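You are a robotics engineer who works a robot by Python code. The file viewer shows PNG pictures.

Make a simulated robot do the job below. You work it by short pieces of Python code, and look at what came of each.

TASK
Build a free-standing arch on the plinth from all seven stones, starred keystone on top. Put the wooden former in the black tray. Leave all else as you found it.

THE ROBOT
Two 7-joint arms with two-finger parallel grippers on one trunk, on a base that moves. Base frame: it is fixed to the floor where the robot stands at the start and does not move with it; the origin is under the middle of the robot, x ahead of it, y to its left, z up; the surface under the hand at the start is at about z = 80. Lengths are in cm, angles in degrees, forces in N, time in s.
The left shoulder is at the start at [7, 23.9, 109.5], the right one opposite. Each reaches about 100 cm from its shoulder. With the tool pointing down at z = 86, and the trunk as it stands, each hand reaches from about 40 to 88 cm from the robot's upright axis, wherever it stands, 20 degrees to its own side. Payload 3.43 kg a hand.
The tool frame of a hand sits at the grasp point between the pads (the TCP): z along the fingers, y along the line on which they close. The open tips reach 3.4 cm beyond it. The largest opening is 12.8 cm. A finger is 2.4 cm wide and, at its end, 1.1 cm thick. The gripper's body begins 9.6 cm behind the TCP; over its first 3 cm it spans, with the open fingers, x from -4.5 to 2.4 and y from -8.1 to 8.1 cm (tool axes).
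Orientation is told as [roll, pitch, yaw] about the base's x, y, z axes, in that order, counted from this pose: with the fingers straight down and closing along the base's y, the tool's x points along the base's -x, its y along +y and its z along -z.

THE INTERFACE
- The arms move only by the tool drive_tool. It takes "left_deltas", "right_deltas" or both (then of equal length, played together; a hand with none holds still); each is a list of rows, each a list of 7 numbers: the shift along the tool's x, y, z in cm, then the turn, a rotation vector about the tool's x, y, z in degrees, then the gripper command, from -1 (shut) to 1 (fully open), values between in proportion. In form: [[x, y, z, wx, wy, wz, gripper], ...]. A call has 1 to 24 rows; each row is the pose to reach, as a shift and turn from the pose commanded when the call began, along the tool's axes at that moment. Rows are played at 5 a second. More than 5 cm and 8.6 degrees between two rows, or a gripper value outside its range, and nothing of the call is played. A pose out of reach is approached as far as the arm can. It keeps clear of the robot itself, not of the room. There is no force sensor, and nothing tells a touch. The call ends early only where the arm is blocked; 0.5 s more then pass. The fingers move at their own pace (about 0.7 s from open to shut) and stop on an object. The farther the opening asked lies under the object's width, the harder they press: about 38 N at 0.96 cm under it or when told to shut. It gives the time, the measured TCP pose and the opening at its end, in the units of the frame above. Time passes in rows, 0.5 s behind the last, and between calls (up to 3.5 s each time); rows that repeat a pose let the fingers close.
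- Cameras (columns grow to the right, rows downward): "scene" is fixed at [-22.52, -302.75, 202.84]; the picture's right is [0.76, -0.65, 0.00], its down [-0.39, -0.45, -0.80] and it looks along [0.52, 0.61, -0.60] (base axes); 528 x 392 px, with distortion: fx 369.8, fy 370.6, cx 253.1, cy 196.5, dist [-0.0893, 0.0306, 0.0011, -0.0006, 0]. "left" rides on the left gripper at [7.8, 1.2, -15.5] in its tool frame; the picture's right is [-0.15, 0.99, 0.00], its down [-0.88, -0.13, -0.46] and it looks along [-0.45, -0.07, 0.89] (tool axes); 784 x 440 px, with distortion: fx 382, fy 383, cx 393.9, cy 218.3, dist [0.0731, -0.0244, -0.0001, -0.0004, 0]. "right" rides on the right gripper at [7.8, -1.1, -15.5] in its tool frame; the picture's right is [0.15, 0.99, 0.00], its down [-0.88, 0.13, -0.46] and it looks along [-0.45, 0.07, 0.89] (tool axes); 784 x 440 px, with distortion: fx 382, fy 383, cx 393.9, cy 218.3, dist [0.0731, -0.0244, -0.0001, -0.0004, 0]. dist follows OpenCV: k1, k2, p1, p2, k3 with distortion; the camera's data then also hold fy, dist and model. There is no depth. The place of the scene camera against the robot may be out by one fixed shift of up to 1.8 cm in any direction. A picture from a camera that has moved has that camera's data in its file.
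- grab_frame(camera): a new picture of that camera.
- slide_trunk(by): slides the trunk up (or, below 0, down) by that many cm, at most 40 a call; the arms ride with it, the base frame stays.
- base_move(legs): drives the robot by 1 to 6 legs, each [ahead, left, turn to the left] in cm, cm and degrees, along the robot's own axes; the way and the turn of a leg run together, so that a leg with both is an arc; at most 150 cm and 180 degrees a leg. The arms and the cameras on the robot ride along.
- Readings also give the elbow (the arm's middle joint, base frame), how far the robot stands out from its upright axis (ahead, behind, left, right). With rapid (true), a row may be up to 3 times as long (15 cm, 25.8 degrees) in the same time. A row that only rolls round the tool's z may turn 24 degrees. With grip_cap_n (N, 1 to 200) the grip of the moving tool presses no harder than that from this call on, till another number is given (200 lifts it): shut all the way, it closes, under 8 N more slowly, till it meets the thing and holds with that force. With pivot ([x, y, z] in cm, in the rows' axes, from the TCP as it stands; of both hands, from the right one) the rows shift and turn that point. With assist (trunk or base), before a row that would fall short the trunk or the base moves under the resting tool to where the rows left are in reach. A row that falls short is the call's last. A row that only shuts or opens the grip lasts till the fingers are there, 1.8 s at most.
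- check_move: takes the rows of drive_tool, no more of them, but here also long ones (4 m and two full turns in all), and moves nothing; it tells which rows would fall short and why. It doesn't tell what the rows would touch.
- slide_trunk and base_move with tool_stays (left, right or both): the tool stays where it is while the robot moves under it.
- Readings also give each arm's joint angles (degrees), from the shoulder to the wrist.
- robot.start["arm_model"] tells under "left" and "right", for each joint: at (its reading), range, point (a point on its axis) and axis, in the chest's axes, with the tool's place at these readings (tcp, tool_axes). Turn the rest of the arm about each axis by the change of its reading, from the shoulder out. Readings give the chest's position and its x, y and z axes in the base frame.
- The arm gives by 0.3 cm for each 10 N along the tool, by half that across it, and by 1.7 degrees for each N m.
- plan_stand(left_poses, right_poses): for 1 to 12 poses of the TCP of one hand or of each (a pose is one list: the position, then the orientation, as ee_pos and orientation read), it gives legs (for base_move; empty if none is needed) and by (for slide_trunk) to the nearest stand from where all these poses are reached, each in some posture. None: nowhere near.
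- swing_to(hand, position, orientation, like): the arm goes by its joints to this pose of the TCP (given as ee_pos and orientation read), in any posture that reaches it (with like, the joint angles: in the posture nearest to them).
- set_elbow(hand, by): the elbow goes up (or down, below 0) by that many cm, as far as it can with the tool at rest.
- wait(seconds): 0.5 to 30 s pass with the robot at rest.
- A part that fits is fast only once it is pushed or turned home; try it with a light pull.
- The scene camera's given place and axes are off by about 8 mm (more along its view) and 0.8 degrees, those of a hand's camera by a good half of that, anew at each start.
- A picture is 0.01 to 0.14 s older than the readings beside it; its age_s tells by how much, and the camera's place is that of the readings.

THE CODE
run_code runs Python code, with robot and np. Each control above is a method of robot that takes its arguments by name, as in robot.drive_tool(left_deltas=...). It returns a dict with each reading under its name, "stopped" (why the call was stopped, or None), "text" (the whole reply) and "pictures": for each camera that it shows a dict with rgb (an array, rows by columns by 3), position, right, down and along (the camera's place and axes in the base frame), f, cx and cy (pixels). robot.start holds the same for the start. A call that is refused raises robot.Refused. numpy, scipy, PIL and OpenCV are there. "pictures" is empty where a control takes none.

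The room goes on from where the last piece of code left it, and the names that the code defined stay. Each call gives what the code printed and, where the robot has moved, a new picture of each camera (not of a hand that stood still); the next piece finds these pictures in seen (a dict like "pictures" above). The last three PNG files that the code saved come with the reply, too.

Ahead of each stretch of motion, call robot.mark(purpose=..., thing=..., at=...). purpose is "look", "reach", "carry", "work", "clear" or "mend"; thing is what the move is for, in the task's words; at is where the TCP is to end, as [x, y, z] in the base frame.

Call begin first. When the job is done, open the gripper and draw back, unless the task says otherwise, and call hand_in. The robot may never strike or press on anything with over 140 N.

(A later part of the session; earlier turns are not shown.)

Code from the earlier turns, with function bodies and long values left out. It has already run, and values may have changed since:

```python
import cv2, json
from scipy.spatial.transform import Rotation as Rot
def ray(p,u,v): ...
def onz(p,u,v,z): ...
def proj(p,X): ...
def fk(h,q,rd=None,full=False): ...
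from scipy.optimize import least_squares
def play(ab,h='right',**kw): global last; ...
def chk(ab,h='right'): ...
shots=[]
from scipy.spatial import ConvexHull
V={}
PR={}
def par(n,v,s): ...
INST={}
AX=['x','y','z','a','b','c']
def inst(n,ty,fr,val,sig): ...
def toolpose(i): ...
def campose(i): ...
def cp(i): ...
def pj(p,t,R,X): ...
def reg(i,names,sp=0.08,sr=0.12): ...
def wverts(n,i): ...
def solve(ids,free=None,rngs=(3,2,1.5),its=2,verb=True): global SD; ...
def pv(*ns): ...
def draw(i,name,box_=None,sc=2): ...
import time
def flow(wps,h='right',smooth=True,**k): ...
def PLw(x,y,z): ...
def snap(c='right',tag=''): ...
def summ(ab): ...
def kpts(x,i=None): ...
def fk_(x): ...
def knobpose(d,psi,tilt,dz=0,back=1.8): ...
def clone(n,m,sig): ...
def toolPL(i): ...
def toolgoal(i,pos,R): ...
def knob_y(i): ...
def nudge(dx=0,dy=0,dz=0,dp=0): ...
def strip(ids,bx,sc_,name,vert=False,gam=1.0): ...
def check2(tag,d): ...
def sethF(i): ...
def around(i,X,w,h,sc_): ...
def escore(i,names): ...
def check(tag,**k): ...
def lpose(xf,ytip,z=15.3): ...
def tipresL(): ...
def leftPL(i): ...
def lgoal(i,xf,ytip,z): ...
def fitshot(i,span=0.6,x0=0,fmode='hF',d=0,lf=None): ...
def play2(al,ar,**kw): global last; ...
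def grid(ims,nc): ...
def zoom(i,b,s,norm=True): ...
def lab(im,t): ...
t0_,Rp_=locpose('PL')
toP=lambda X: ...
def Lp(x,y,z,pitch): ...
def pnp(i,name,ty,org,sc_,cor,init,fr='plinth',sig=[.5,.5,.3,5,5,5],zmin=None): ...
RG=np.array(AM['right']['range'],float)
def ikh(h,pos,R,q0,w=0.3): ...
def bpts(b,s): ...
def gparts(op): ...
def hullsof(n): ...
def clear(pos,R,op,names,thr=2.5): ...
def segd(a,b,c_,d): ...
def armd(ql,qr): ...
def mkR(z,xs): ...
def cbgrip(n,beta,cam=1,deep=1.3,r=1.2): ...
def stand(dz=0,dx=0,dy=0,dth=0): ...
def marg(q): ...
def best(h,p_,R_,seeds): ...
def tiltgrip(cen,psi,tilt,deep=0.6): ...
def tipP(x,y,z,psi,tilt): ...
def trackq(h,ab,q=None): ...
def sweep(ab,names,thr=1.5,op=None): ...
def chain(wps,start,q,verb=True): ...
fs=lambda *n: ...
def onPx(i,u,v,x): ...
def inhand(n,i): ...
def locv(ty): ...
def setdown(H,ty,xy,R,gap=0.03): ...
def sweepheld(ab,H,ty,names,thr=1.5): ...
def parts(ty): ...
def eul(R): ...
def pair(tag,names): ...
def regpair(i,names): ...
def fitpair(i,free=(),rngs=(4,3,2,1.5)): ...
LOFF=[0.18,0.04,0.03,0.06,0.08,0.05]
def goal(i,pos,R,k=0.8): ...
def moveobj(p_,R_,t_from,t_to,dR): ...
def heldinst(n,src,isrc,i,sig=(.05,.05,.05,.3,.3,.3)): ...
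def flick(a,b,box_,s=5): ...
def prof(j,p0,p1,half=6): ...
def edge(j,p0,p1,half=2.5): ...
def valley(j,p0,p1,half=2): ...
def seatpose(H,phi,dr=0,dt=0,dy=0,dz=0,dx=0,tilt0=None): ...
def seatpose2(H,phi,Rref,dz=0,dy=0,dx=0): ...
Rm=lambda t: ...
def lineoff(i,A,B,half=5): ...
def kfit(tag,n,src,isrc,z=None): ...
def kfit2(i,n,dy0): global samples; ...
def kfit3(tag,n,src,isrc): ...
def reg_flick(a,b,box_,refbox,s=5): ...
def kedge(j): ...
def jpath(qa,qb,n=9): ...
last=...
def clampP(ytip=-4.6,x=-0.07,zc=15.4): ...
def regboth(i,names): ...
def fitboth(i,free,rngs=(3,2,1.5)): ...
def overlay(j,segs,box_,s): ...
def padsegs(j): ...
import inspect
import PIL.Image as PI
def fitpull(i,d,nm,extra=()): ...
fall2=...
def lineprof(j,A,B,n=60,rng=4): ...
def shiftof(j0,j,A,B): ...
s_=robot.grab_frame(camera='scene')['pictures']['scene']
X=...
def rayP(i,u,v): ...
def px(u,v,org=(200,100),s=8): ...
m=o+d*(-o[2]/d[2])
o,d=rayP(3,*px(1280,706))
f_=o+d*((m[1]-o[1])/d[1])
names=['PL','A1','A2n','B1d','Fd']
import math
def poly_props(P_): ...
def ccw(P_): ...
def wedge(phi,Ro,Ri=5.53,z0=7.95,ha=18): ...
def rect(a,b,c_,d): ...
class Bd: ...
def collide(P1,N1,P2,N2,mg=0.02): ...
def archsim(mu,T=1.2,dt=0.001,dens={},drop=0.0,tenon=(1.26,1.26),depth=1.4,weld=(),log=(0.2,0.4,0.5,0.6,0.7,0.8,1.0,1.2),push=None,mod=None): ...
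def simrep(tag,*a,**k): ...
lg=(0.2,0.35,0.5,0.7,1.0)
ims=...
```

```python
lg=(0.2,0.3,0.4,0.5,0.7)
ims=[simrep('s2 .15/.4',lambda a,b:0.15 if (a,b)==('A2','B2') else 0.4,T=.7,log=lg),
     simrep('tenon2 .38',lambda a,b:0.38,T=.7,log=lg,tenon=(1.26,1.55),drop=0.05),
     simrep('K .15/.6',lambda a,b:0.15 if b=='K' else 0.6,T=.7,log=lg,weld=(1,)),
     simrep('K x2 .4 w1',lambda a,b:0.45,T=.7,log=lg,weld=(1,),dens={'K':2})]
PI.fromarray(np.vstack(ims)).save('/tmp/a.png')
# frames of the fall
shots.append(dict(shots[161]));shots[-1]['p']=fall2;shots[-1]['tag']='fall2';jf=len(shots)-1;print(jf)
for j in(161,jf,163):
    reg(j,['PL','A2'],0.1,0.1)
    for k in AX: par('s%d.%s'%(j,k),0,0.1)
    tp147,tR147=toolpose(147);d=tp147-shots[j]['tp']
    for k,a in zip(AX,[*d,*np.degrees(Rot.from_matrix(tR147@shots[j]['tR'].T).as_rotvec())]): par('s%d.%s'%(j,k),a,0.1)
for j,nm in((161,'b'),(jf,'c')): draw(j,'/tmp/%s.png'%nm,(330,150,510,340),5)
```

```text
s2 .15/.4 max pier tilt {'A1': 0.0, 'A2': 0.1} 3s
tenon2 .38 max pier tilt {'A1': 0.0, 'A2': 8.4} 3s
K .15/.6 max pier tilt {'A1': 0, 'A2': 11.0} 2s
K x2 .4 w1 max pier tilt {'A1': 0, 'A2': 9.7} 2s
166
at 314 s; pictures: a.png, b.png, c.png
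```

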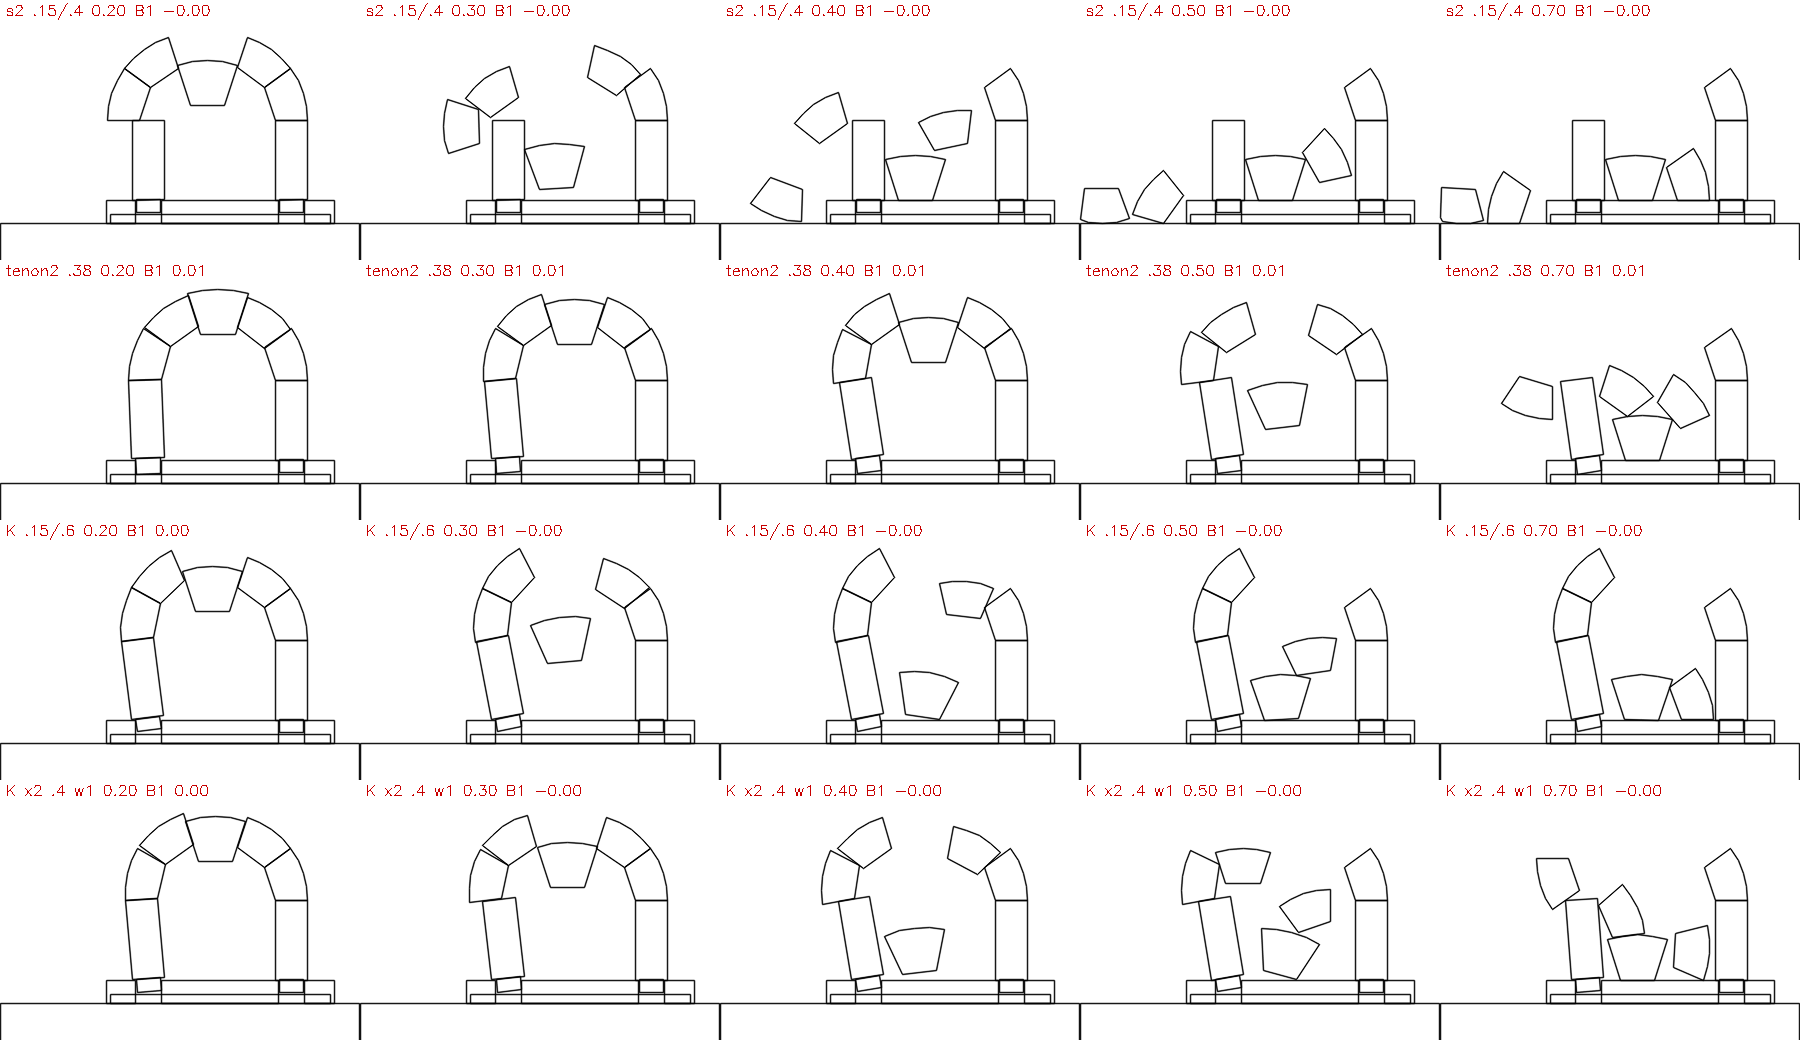

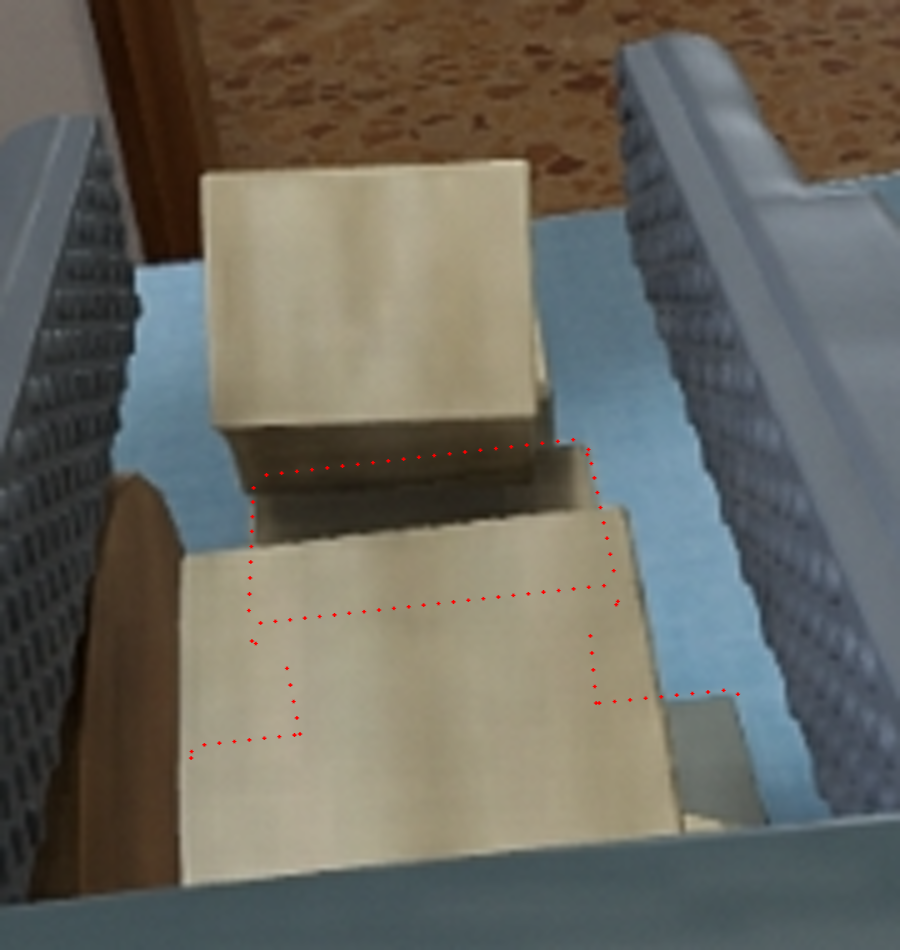

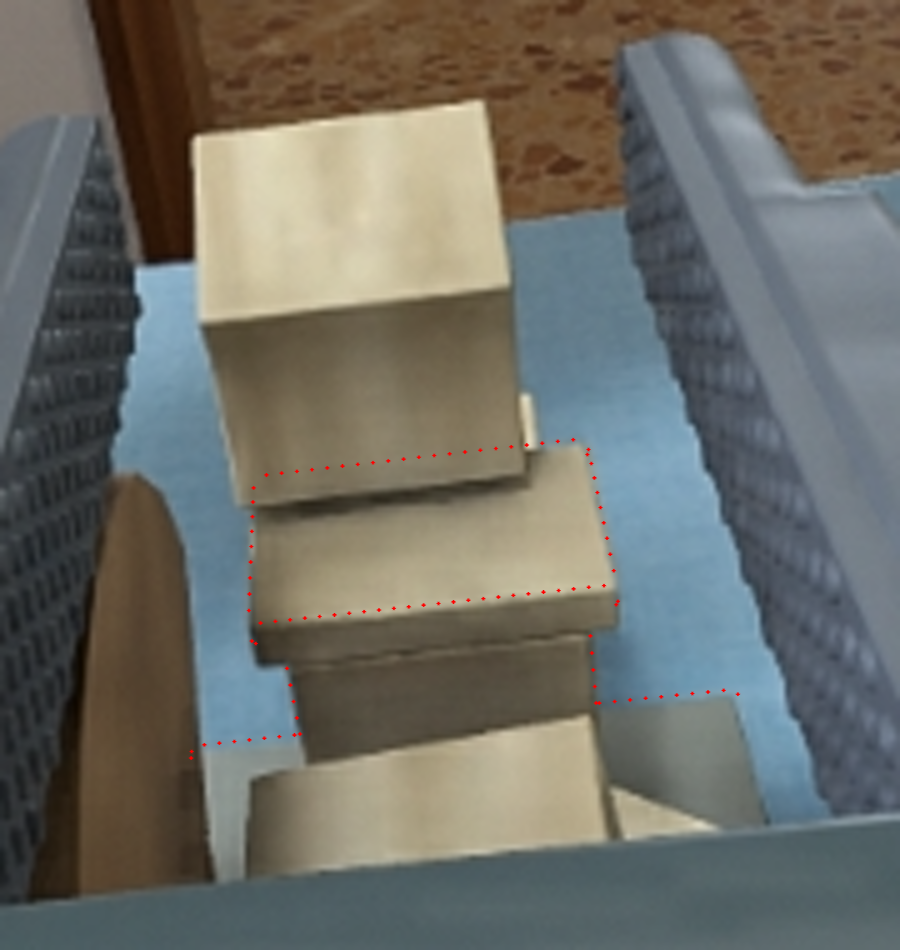

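```python
org=np.array([220,60])
# keystone: extrados corners seen (5x crop)
pnp(165,'Kh','key',org,5,{15:(577,379),5:(752,433),9:(630,684),19:(457,624),0:(770,578),4:(700,707)},[-3,-1,2.3,0,0,25])
inst('Ch','vous','plinth',[-0.3,2.6,2.4,-72,0,10],[1,1,1,15,15,15])
names=['PL','A1','A2n','B1d','Fd','Kh']
shots[165]['inst']=names
solve([165],free=fs('Kh'),rngs=(3,2,1.5));pv('Kh');print('K zmin',toP(wverts('Kh',165))[:,2].min() if False else (wverts('Kh',165)[:,2].min()-82.37))
draw(165,'/tmp/a.png',(280,120,400,260),9)
PI.fromarray(zoom(165,(280,120,400,260),9,True)).save('/tmp/b.png')
print(locv('vous').round(2)[[0,4,5,9,10,14,15,19]])
```

```text
Kh [ -2.82  -2.48   1.65  -6.76  -0.27 -28.11] res 0.98 zmin 81.94
median res 0.078 6 params

Kh [ -2.93  -2.17   2.06  -6.13   0.43 -28.04] sd [0.03 0.07 0.1  0.41 0.48 0.38] 
K zmin -0.01633089053800063
[[-2.09 -1.7  -1.89]
 [-2.09  1.7  -1.89]
 [-2.09 -2.7   1.2 ]
 [-2.09  2.7   1.2 ]
 [ 2.09 -1.7  -1.89]
 [ 2.09  1.7  -1.89]
 [ 2.09 -2.7   1.2 ]
 [ 2.09  2.7   1.2 ]]
at 314 s; pictures: a.png, b.png
```

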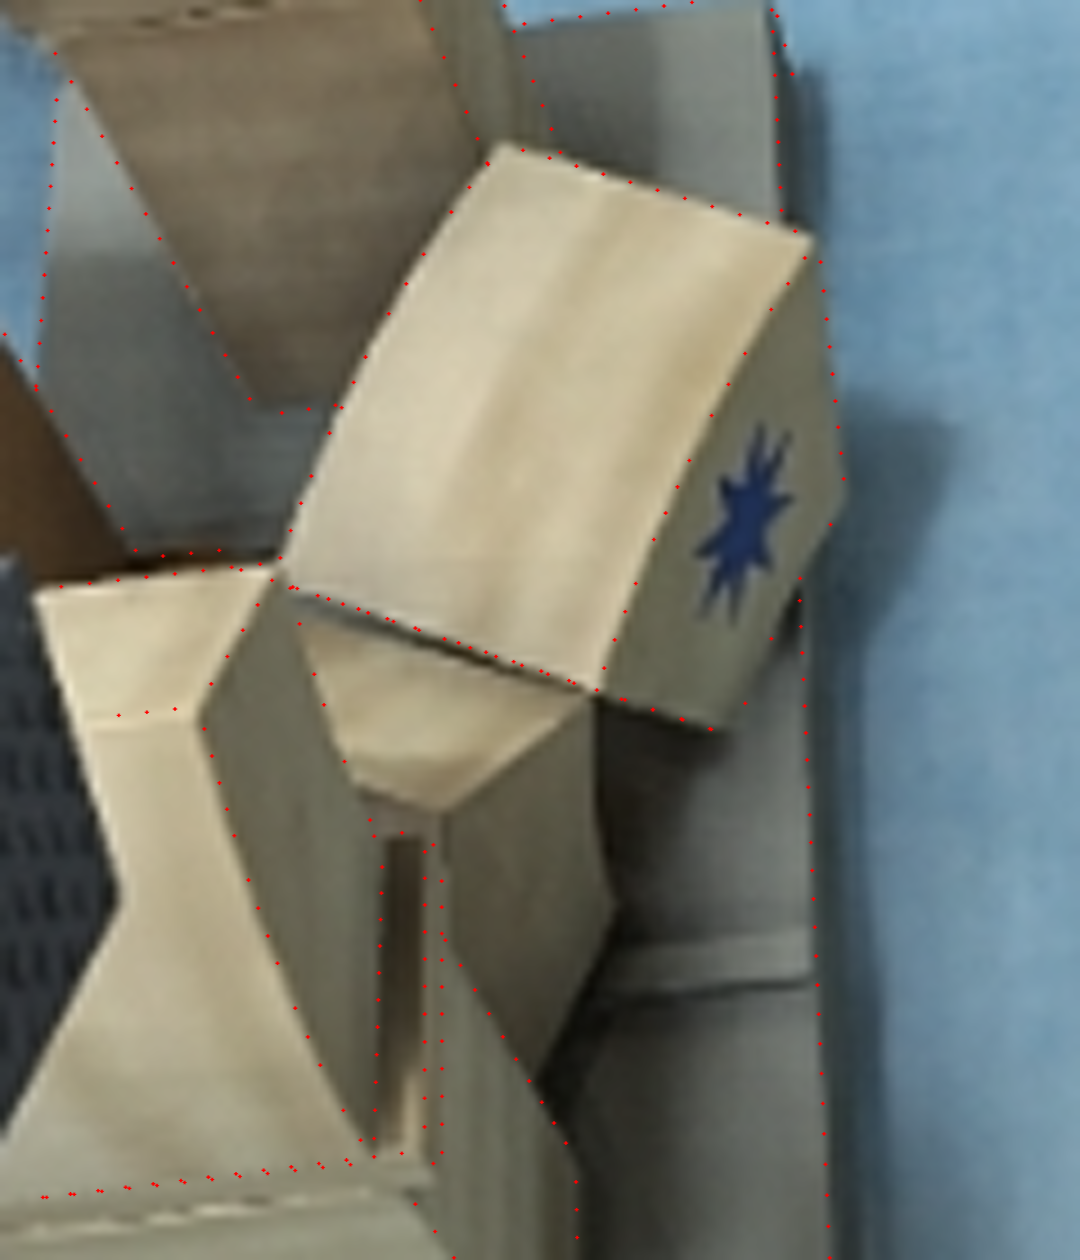

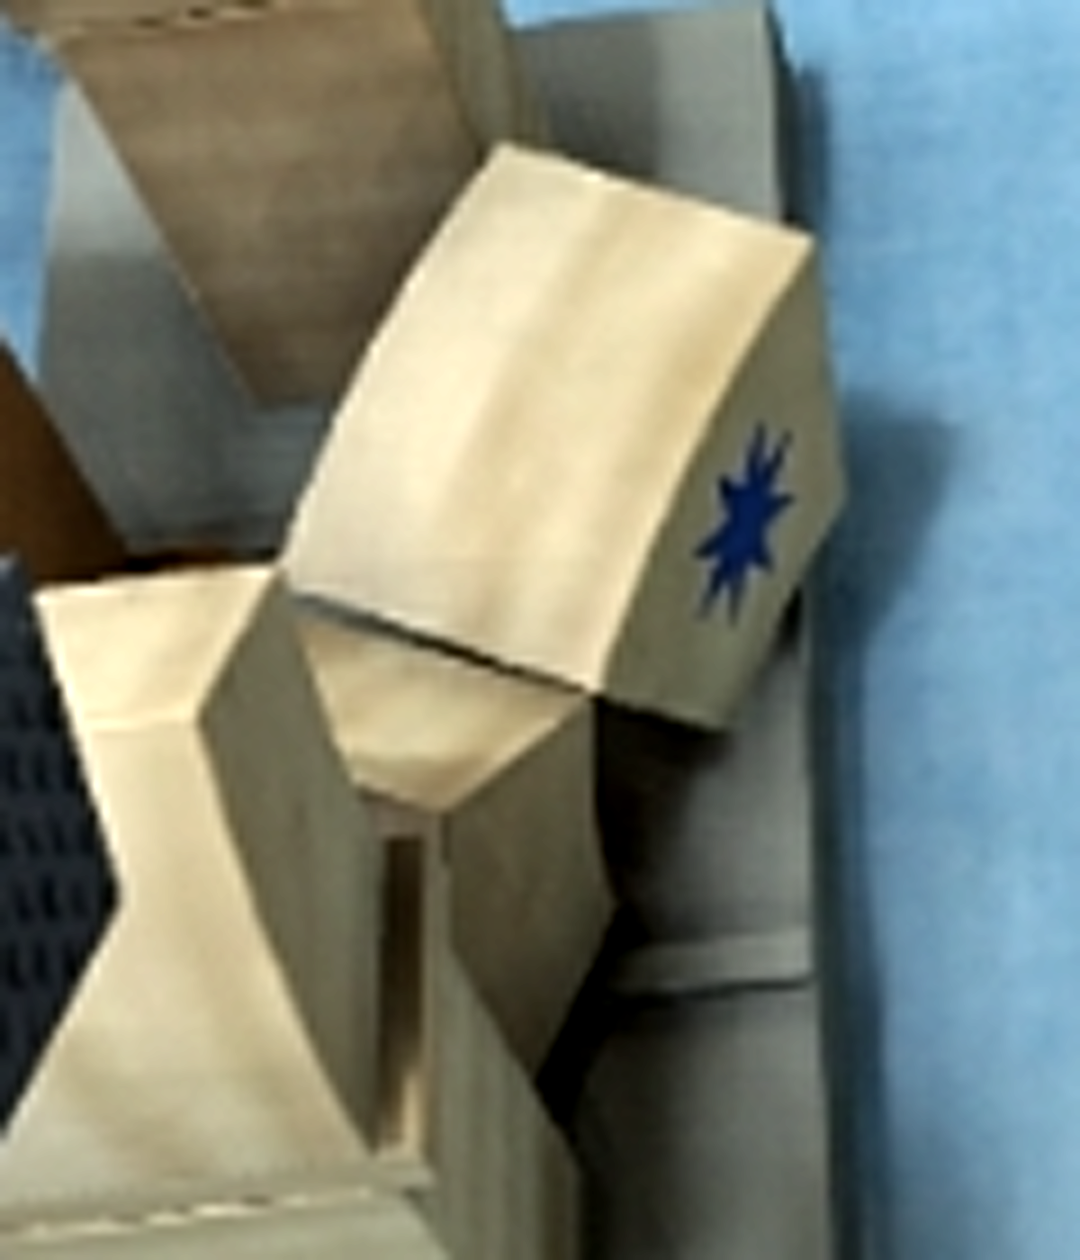

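```python
org=np.array([280,120])
pnp(165,'Ch','vous',org,9,{0:(595,692),5:(440,812),4:(613,905)},[-0.3,2.6,2.4,-72,0,-25],zmin=82.37)
shots[165]['inst']=['PL','A1','A2n','B1d','Fd','Kh','Ch']
solve([165],free=fs('Ch'),rngs=(3,2,1.5));pv('Ch');print(np.array([toP(x) for x in wverts('Ch',165)])[[0,4,5,9,10,14,15,19]])
draw(165,'/tmp/a.png',(280,120,400,260),7)
# the one on the table lies on its side face
best_=None
for flip in(90,-90):
    top=10 if flip==-90 else 0
    for cor in({top+0:(120,177),top+4:(218,266),top+5:(168,70),top+9:(324,217)},{top+4:(120,177),top+0:(218,266),top+9:(168,70),top+5:(324,217)}):
        for yw in(0,120,240):
            inst('Tq','vous','plinth',[4,-16.5,-0.26,0,flip,yw],[1,1,.1,1,1,30]);ks=list(cor);uv=np.array([cor[k] for k in ks])/2-0.5
            def f(x):
                V['Tq.x'],V['Tq.y'],V['Tq.c']=x;t,R=campose(164);return (pj(shots[164]['p'],t,R,wverts('Tq',164)[ks])-uv).ravel()
            so=least_squares(f,[4,-16.5,yw])
            if best_ is None or so.cost<best_[0]: best_=(so.cost,flip,so.x)
print(best_);inst('Tq','vous','plinth',[*best_[2][:2],-0.26,0,best_[1],best_[2][2]],[.3,.3,.05,0,0,3])
for j in(164,165): shots[j]['inst'].append('Tq')
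solve([164,165],free=fs('Tq'),rngs=(4,3,2));pv('Tq');draw(164,'/tmp/b.png',(40,10,300,170),6)
```

```text
Ch [ -0.15   2.38   2.21 -72.18  -0.4  -27.77] res 0.38 zmin 82.37
median res 0.113 6 params

Ch [ -0.27   2.4    2.25 -73.81   0.32 -27.84] sd [0.06 0.17 0.28 0.92 0.62 0.81] 
[[-3.19  1.35  3.37]
 [-2.76  2.19  0.11]
 [-1.92  3.72  5.19]
 [-1.24  5.06  0.01]
 [ 0.51 -0.61  3.35]
 [ 0.94  0.24  0.08]
 [ 1.78  1.76  5.17]
 [ 2.45  3.11 -0.02]]
(np.float64(3.3704708196669015), -90, array([  5.07, -16.32, -36.41]))
median res 0.299 4 params

Tq [  5.05 -16.36  -0.29   0.   -90.   -36.23] sd [0.01 0.02 0.02 0.   0.   0.15]
at 314 s; pictures: a.png, b.png
```

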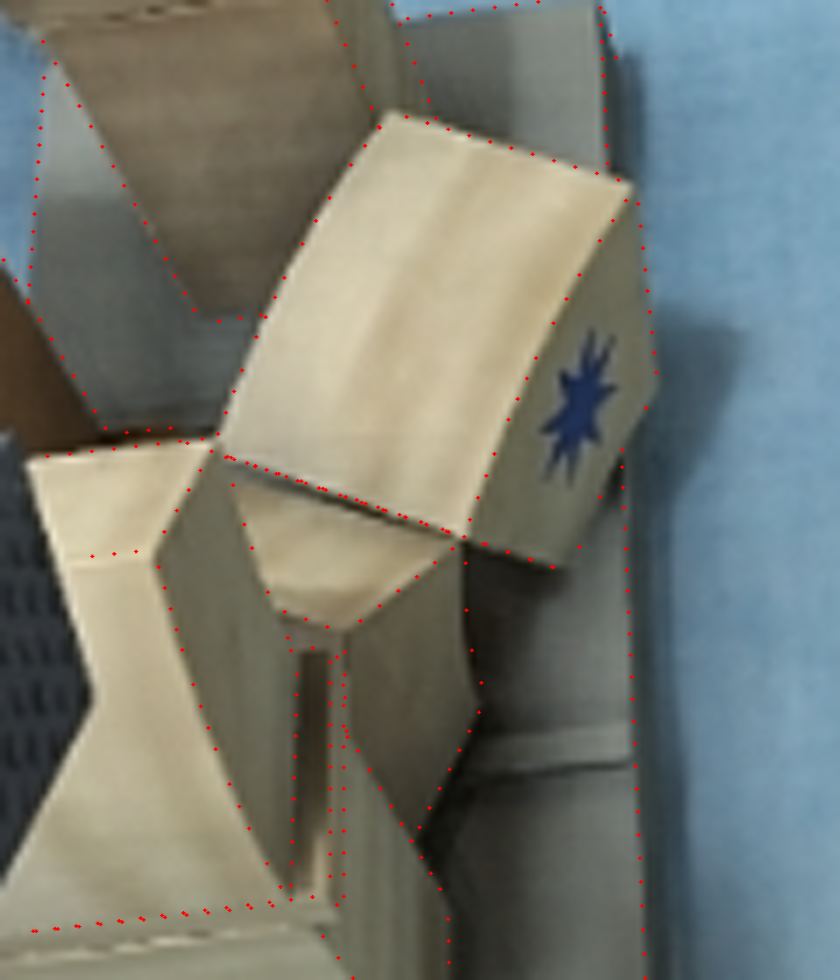

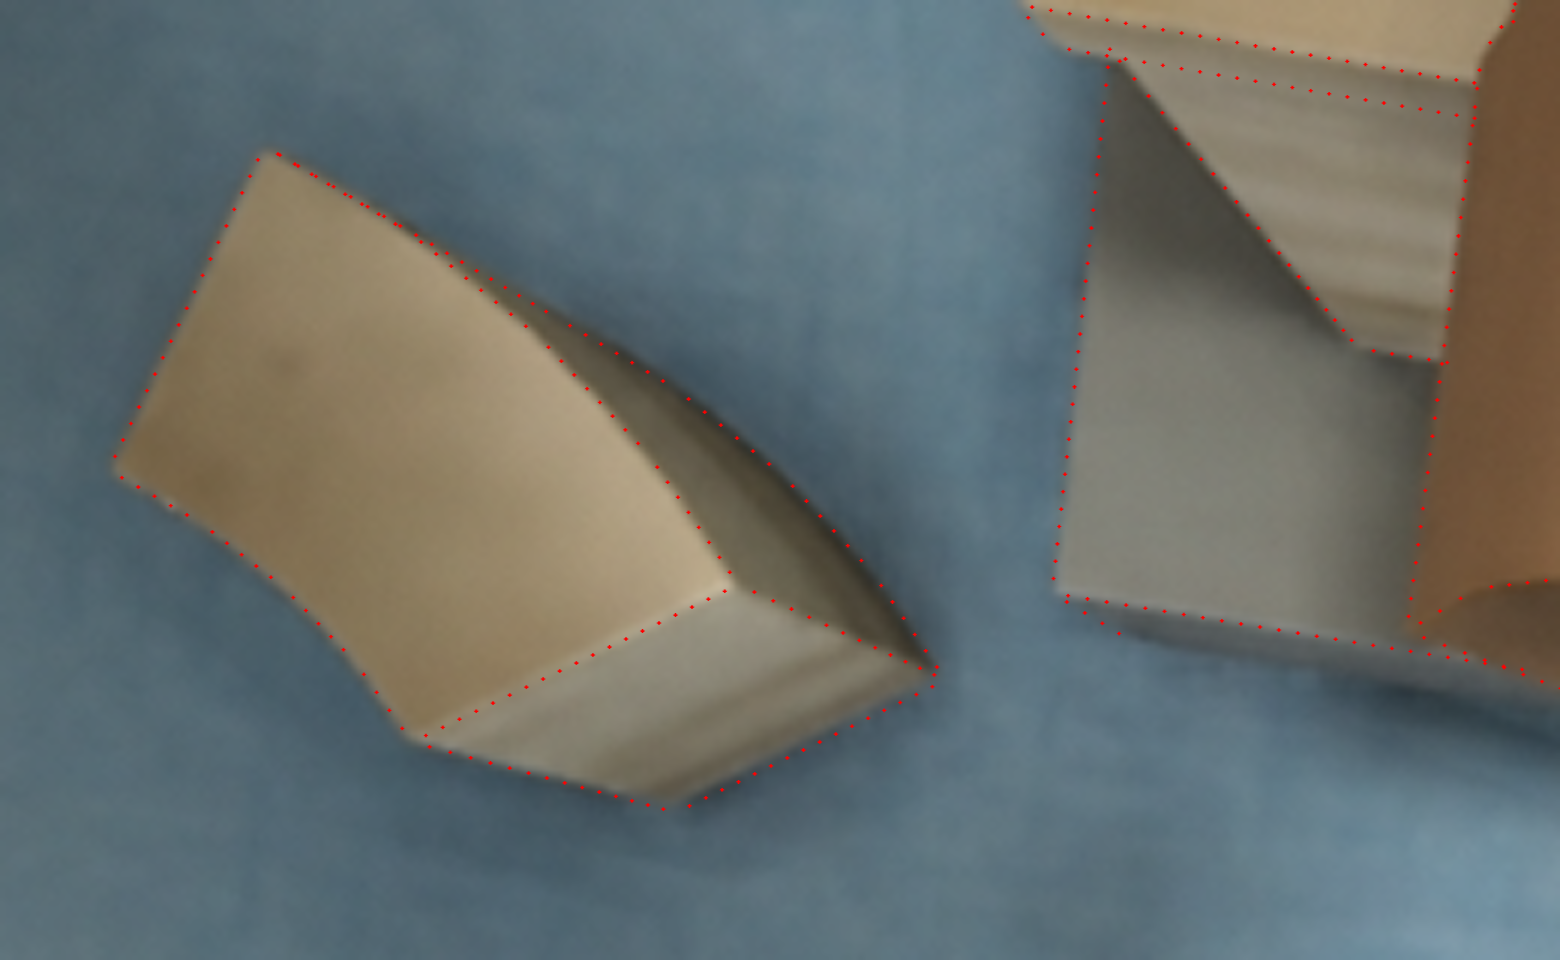

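```python
w1=nudge(3.4,0,0.1,0.3);w2=nudge(4.8,0,-0.9,0.9);w3=nudge(5.2,0,-2.5,0.9)
ab=flow([(*w1,-1,0.9),(*w2,-1,0.8),(*w3,-1,0.5)])
summ(ab);chk(ab)
robot.mark(purpose='mend',thing='wooden former',at=[float(x) for x in w3[0]])
play(ab)
snap('right','former on table');snap('left','former on table');i=len(shots)-2
PI.fromarray(flick(164,i,(240,0,560,260),3)).save('/tmp/r.png')
PI.fromarray(zoom(i+1,(60,60,420,300),4,False)).save('/tmp/l.png')
```

```text
n 13 end q [  90.   40. -110.   54.  -69.   98. -159.] maxerr 0.0 elbow end [ 34. -64. 117.] lowest [ 34. -64. 117.]
every row is in reach
right pos [ 56.45 -59.46  87.4 ] ori [0.0, 24.8, -10.4] open 2.1 | err [-0.04 -0.16  0.09] [ 0.12 -0.19 -0.17] q [89.8, 41.1, -108.4, 55.4, -69.9, 97.6, -157.5] elb [33.33, -65.17, 117.37]
t 316.8 stopped None chest [-7.42, -15.38, 118.74] [-8.01, -15.29, 0.1]
shot 167 former on table
shot 168 former on table
at 317 s; pictures: scene, right, r.png, l.png
```

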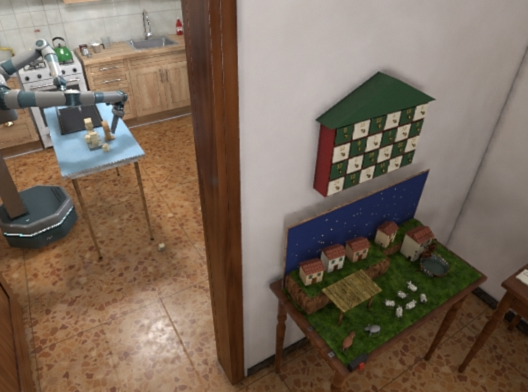

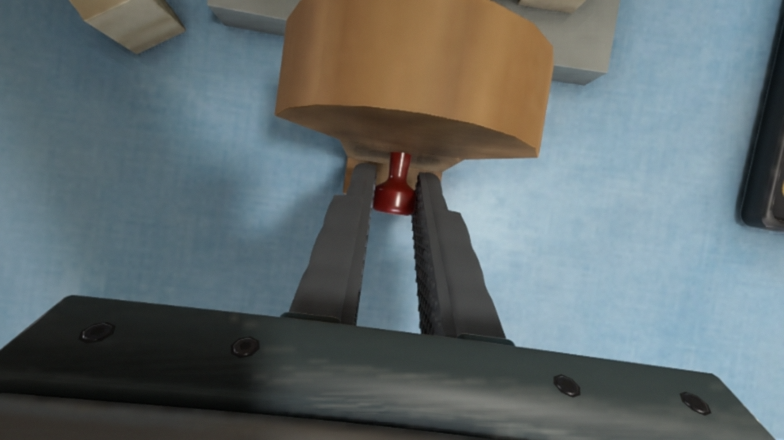

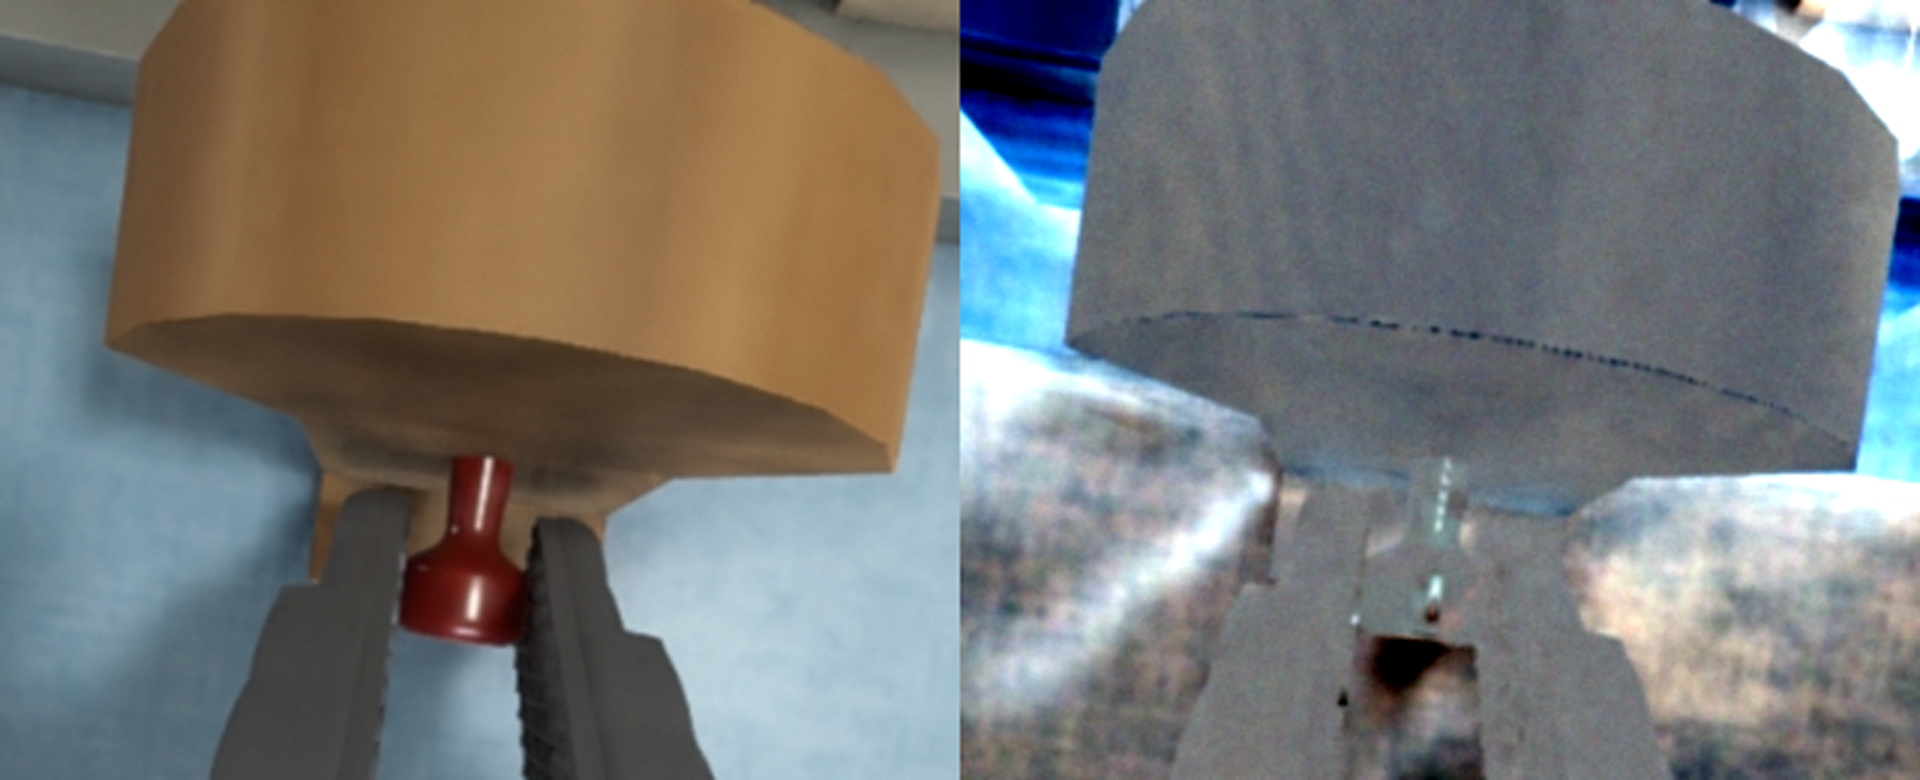

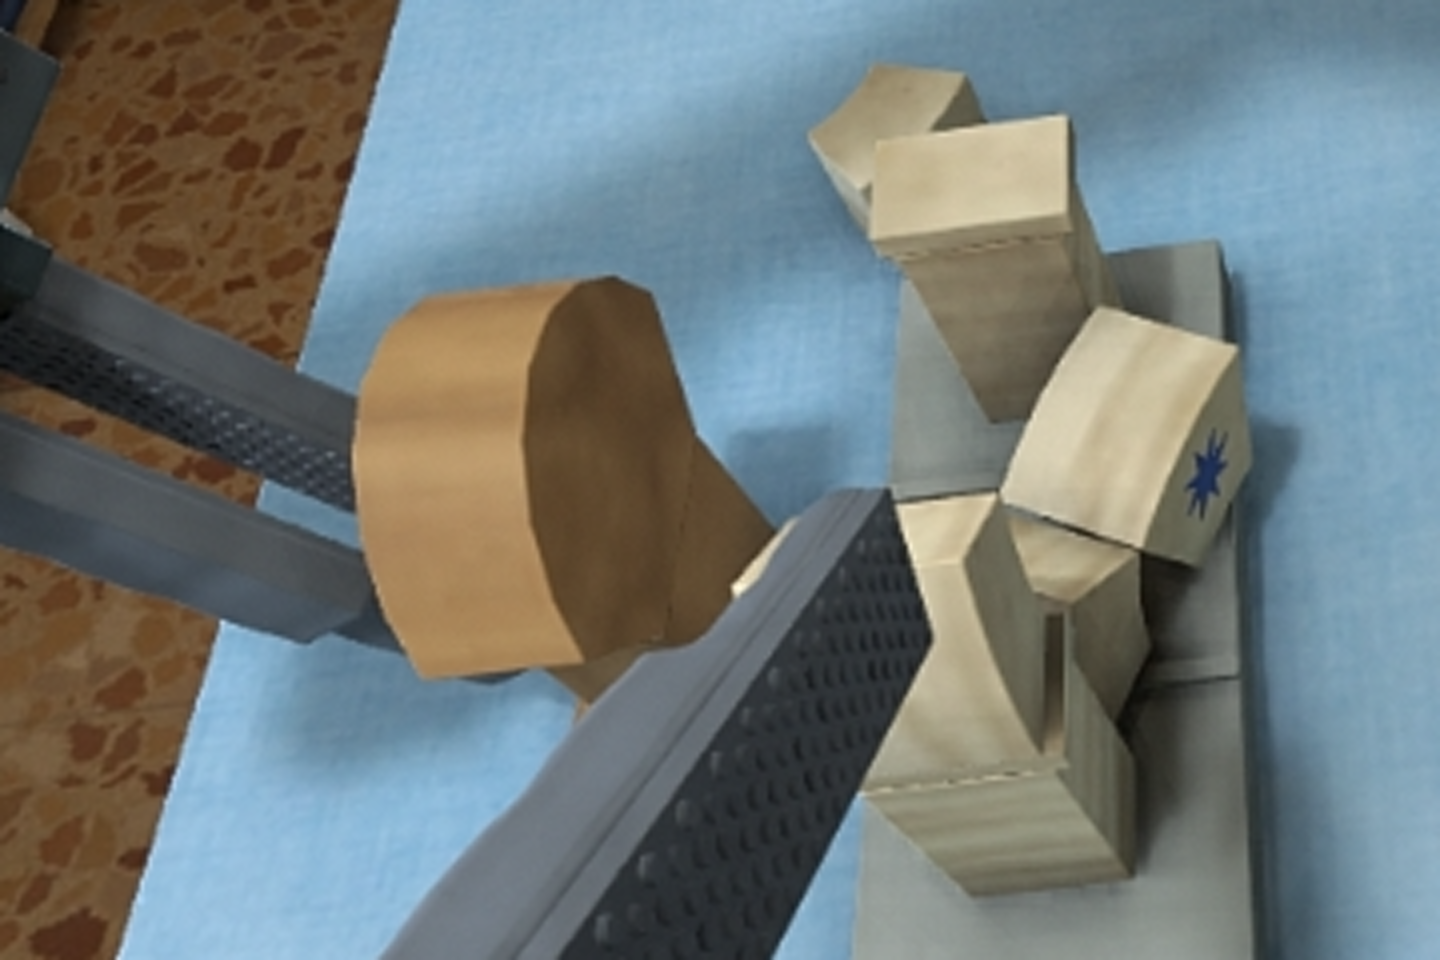

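```python
inst('Ft','former','plinth',[10.2,-0.1,-2.3,0,0,-0.5],[.3,.2,.2,.5,1,1])
names=['PL','A1','A2n','B1d','Ft','Kh','Ch','Tq']
reg(167,names,0.2,0.25);reg(168,names,0.3,0.3)
for k in AX: par('s168.%s'%k,V['s165.'+k],0.3)
solve([167,168],free=fs('s167','s168'),rngs=(6,4,2),verb=False);solve([167,168],free=fs('s167','s168','Ft'),rngs=(3,2,1.5));pv('Ft');toolPL(167)
# floor points from the hand cameras
for j,nm,uv in((138,'door corner',(661,221)),(138,'door far',(536,124)),(165,'door corner',(628,177)),(165,'door far',(556,45))):
    X=onz(cp(j),*uv,0.8);print(j,nm,X)
PI.fromarray(shots[165]['p']['rgb']).resize((1568,880),PI.BICUBIC).save('/tmp/a.png')
sc=robot.grab_frame(camera='scene')['pictures']['scene'];SC1=sc
for nm,X in(('A2 top',PLw(0,-7.15,7.95)),('T',PLw(5.05,-16.36,0)),('tcorner',PLw(-26,-32,-2.35)),('tcorner2',PLw(25,-32,-2.35))): print(nm,proj(sc,np.array([X])))
im=cv2.resize(sc['rgb'][150:392,0:260],None,fx=5,fy=5,interpolation=cv2.INTER_CUBIC)
for r_,z_,col in((30,0,(255,0,0)),(27,0,(0,255,0)),(27,20,(0,255,255))):
    a=np.radians(np.arange(0,360,5));U=proj(sc,np.c_[-8+r_*np.cos(a),-15.3+r_*np.sin(a),np.full(len(a),z_)])
    for u in U: cv2.circle(im,(int((u[0]+.5)*5),int((u[1]-150+.5)*5)),1,col,-1)
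PI.fromarray(im).save('/tmp/b.png')
print(robot.start['text'][:1500])
```

```text
median res 0.18 18 params

Ft [10.06 -0.06 -2.21  0.04 -0.75 -0.35] sd [0.03 0.03 0.02 0.17 0.16 0.13] 
grip point in plinth [14.14 -0.08  3.43] rot err [ 0.25 -0.18 -0.16]
138 door corner [ -64.04 -101.09    0.8 ]
138 door far [ -56.63 -183.39    0.8 ]
165 door corner [-45.2 -87.1   0.8]
165 door far [ -50.18 -152.93    0.8 ]
A2 top [[ 92.94 132.91]]
T [[106.09 147.  ]]
tcorner [[ 62.48 173.98]]
tcorner2 [[142.11 152.21]]
time: 0.0
left_ee_pos: [69.19, -5.32, 109.0]
left_orientation: [0.2, 0.1, 0.1]
left_opening: 12.8
left_joint angles: [108.1, -1.7, -83.2, 50.6, -79.6, 105.9, -125.2]
left_elbow: [47.47, 19.45, 123.02]
right_ee_pos: [39.14, -45.78, 105.77]
right_orientation: [0.1, 0.1, 0.1]
right_opening: 12.81
right_joint angles: [1.3, 113.5, 15.9, 122.4, -61.2, 90.9, -144.4]
right_elbow: [9.87, -62.72, 127.35]
trunk travel left (down, up): [-57.5, 36.5]
robot x, y, heading: [-0.11, 0.36, 0.1]
stands out: [74.6, 29.9, 29.9, 71.8]
chest position: [0.47, -0.22, 109.38]
chest axes: [[1.0, 0.0, -0.0035], [0.0, 1.0, 0.0021], [0.0035, -0.0021, 1.0]]
at 317 s; pictures: a.png, b.png
```

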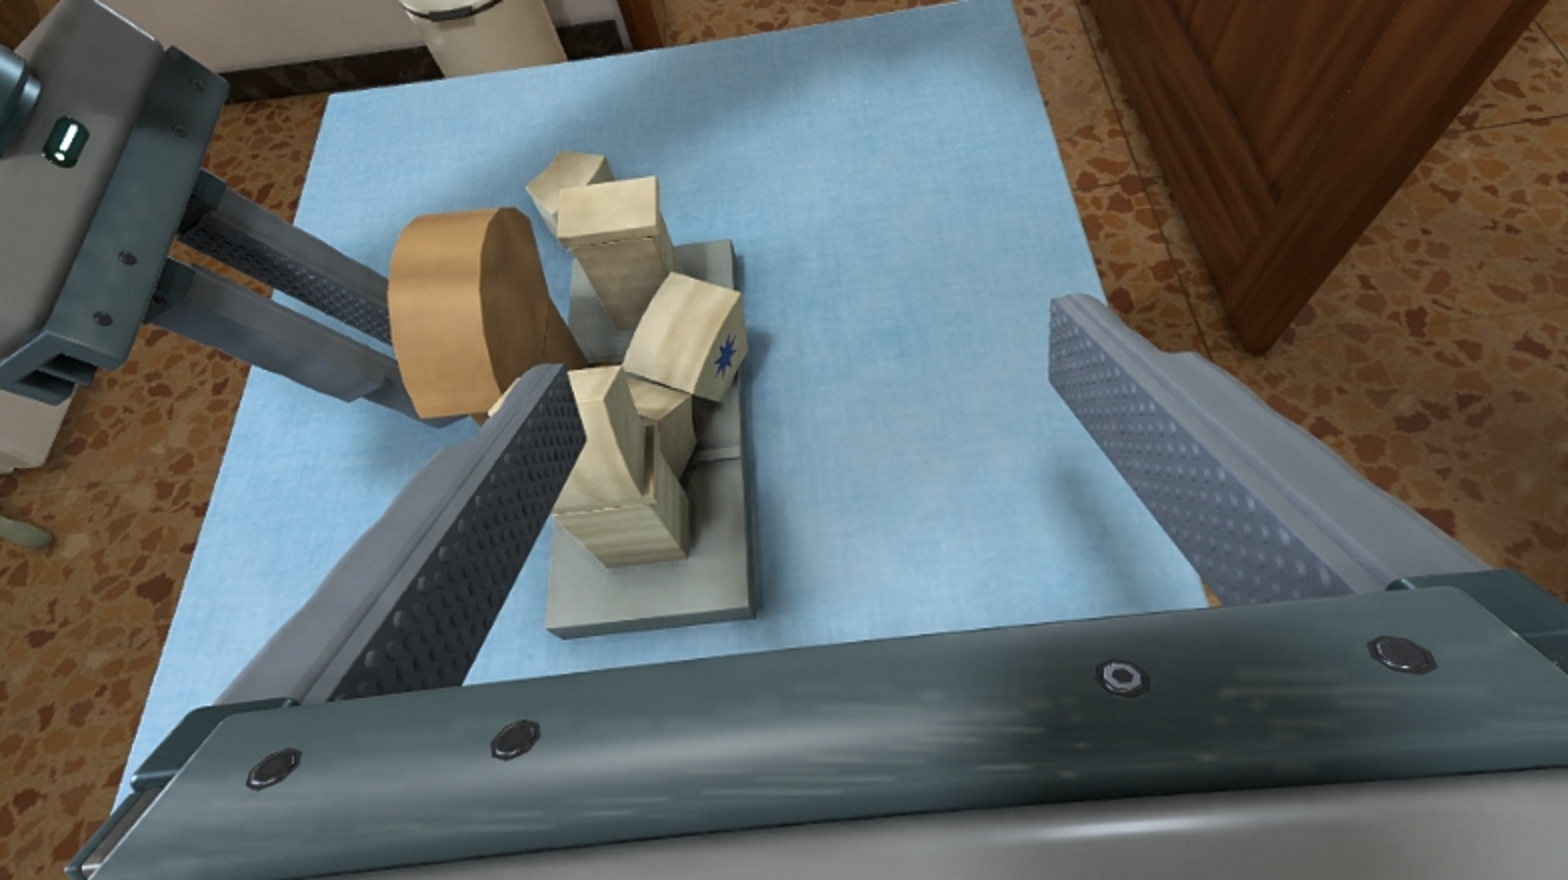

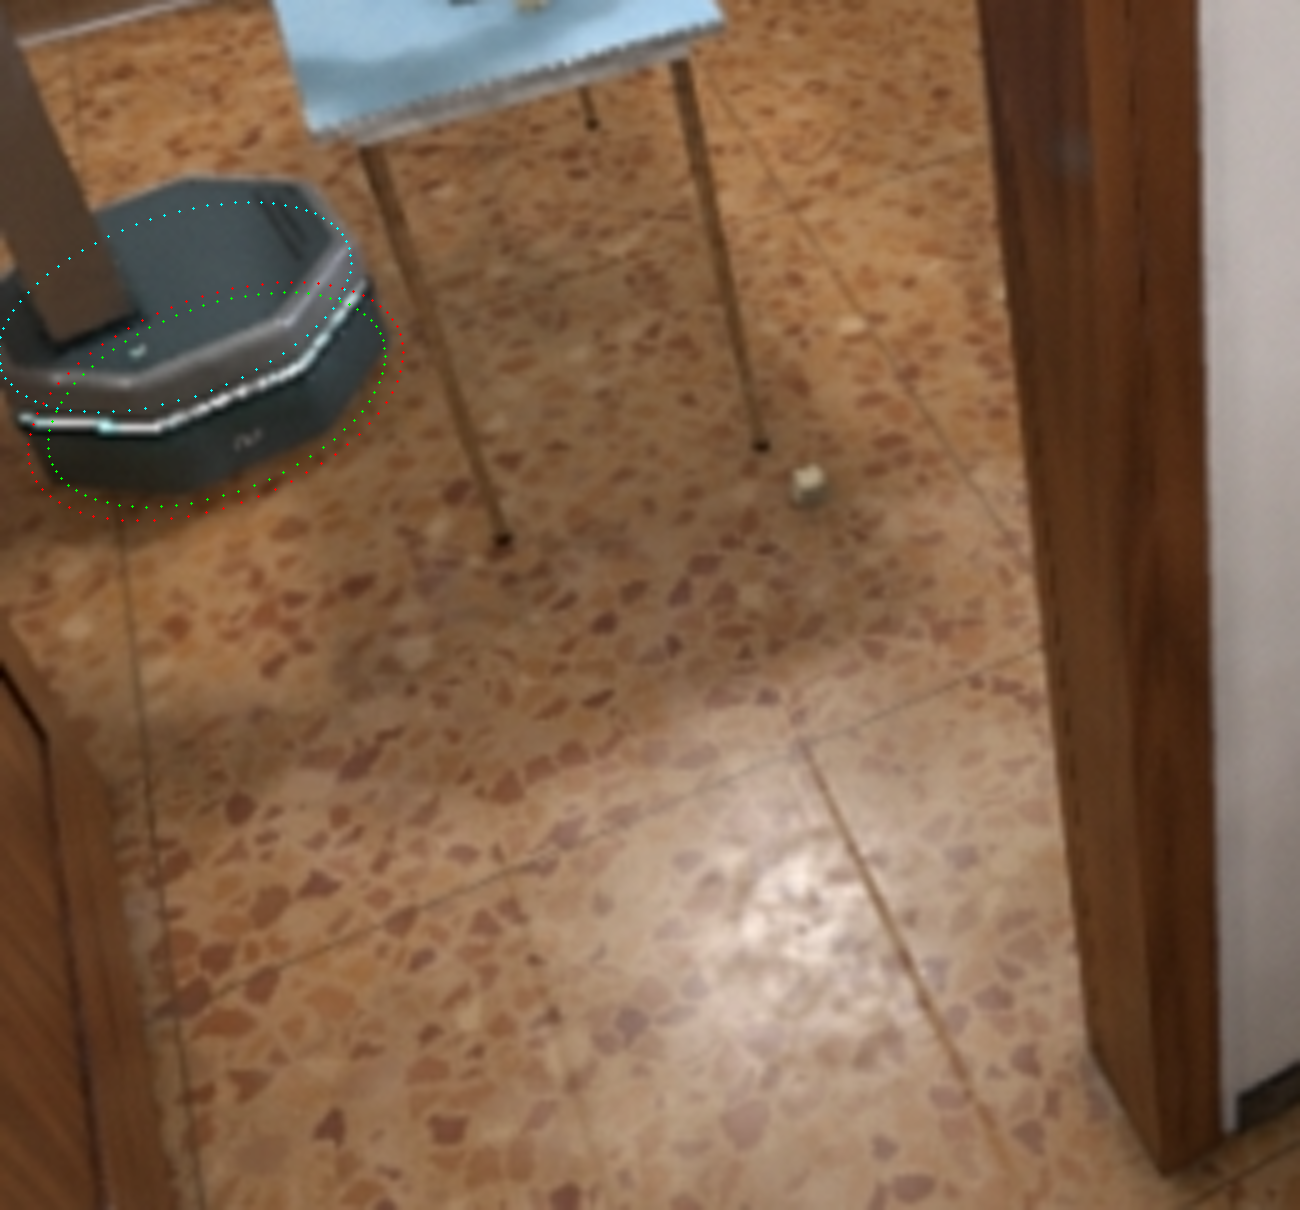

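```python
print(RG.T)
for nm,uv in(('post',(233,385)),('post2',(218,360)),('base v1',(38,248)),('base v2',(65,236)),('base v0',(10,246)),('base v3',(77,218))): print(nm,onz(sc,*uv,0 if 'post' in nm else 3))
for nm,uv in(('light v1',(31,235.6)),('light v2',(61,223)),('light v0',(4,233.6)),('light v3',(73.5,207))): print(nm,[ (onz(sc,*uv,z)-[-8,-15.3,0]).round(1) for z in(14,17)])
print('corner',toP(onz(sc,144.6,154.2,80)),toP(onz(sc,62.4,176.8,80)))
print('bin',onz(cp(165),250,38,25),'wall',onz(cp(165),150,48,0),onz(cp(165),310,27,0))
p_,R_,pts=fk('right',np.array(last['right_joint angles']),full=True);print(np.array(pts))
p_,R_,pts=fk('left',np.array(last['left_joint angles']),full=True);print(np.array(pts))
```

```text
[[ -66.  -23. -147.    2. -164. -115. -172.]
 [ 170.  147.  147.  144.  164.  115.  172.]]
post [  33.07 -221.27    0.  ]
post2 [  35.65 -203.95    0.  ]
base v1 [-18.69 -41.25   3.  ]
base v2 [  2.68 -41.34   3.  ]
base v0 [-35.74 -24.08   3.  ]
base v3 [ 18.38 -25.2    3.  ]
light v1 [array([-11.3, -22.5,  14. ]), array([-11.3, -26.7,  17. ])]
light v2 [array([ 11.9, -22.8,  14. ]), array([ 11.5, -27. ,  17. ])]
light v0 [array([-27.5,  -5.9,  14. ]), array([-27.3, -10.4,  17. ])]
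light v3 [array([26.9, -8.8, 14. ]), array([ 26.3, -13.2,  17. ])]
corner [ 25.68 -35.39  -2.37] [-26.48 -35.3   -2.37]
bin [  67.23 -172.61   25.  ] wall [ 123.8  -220.37    0.  ] [  46.84 -206.74   -0.  ]
[[ -0.85 -31.5  118.77]
 [ -0.88 -39.11 118.77]
 [  8.78 -47.58 118.72]
 [ 33.38 -65.02 117.57]
 [ 44.38 -65.83 115.31]
 [ 65.9  -60.95 109.26]
 [ 63.63 -60.54 104.26]]
[[ -0.77   1.16 118.76]
 [ -0.75   8.78 118.77]
 [ 10.99   8.62 124.  ]
 [ 39.01   5.41 134.71]
 [ 40.56  -4.32 129.27]
 [ 37.46 -22.82 116.15]
 [ 36.7  -27.26 113.  ]]
at 317 s; pictures: none, as the robot has not moved
```

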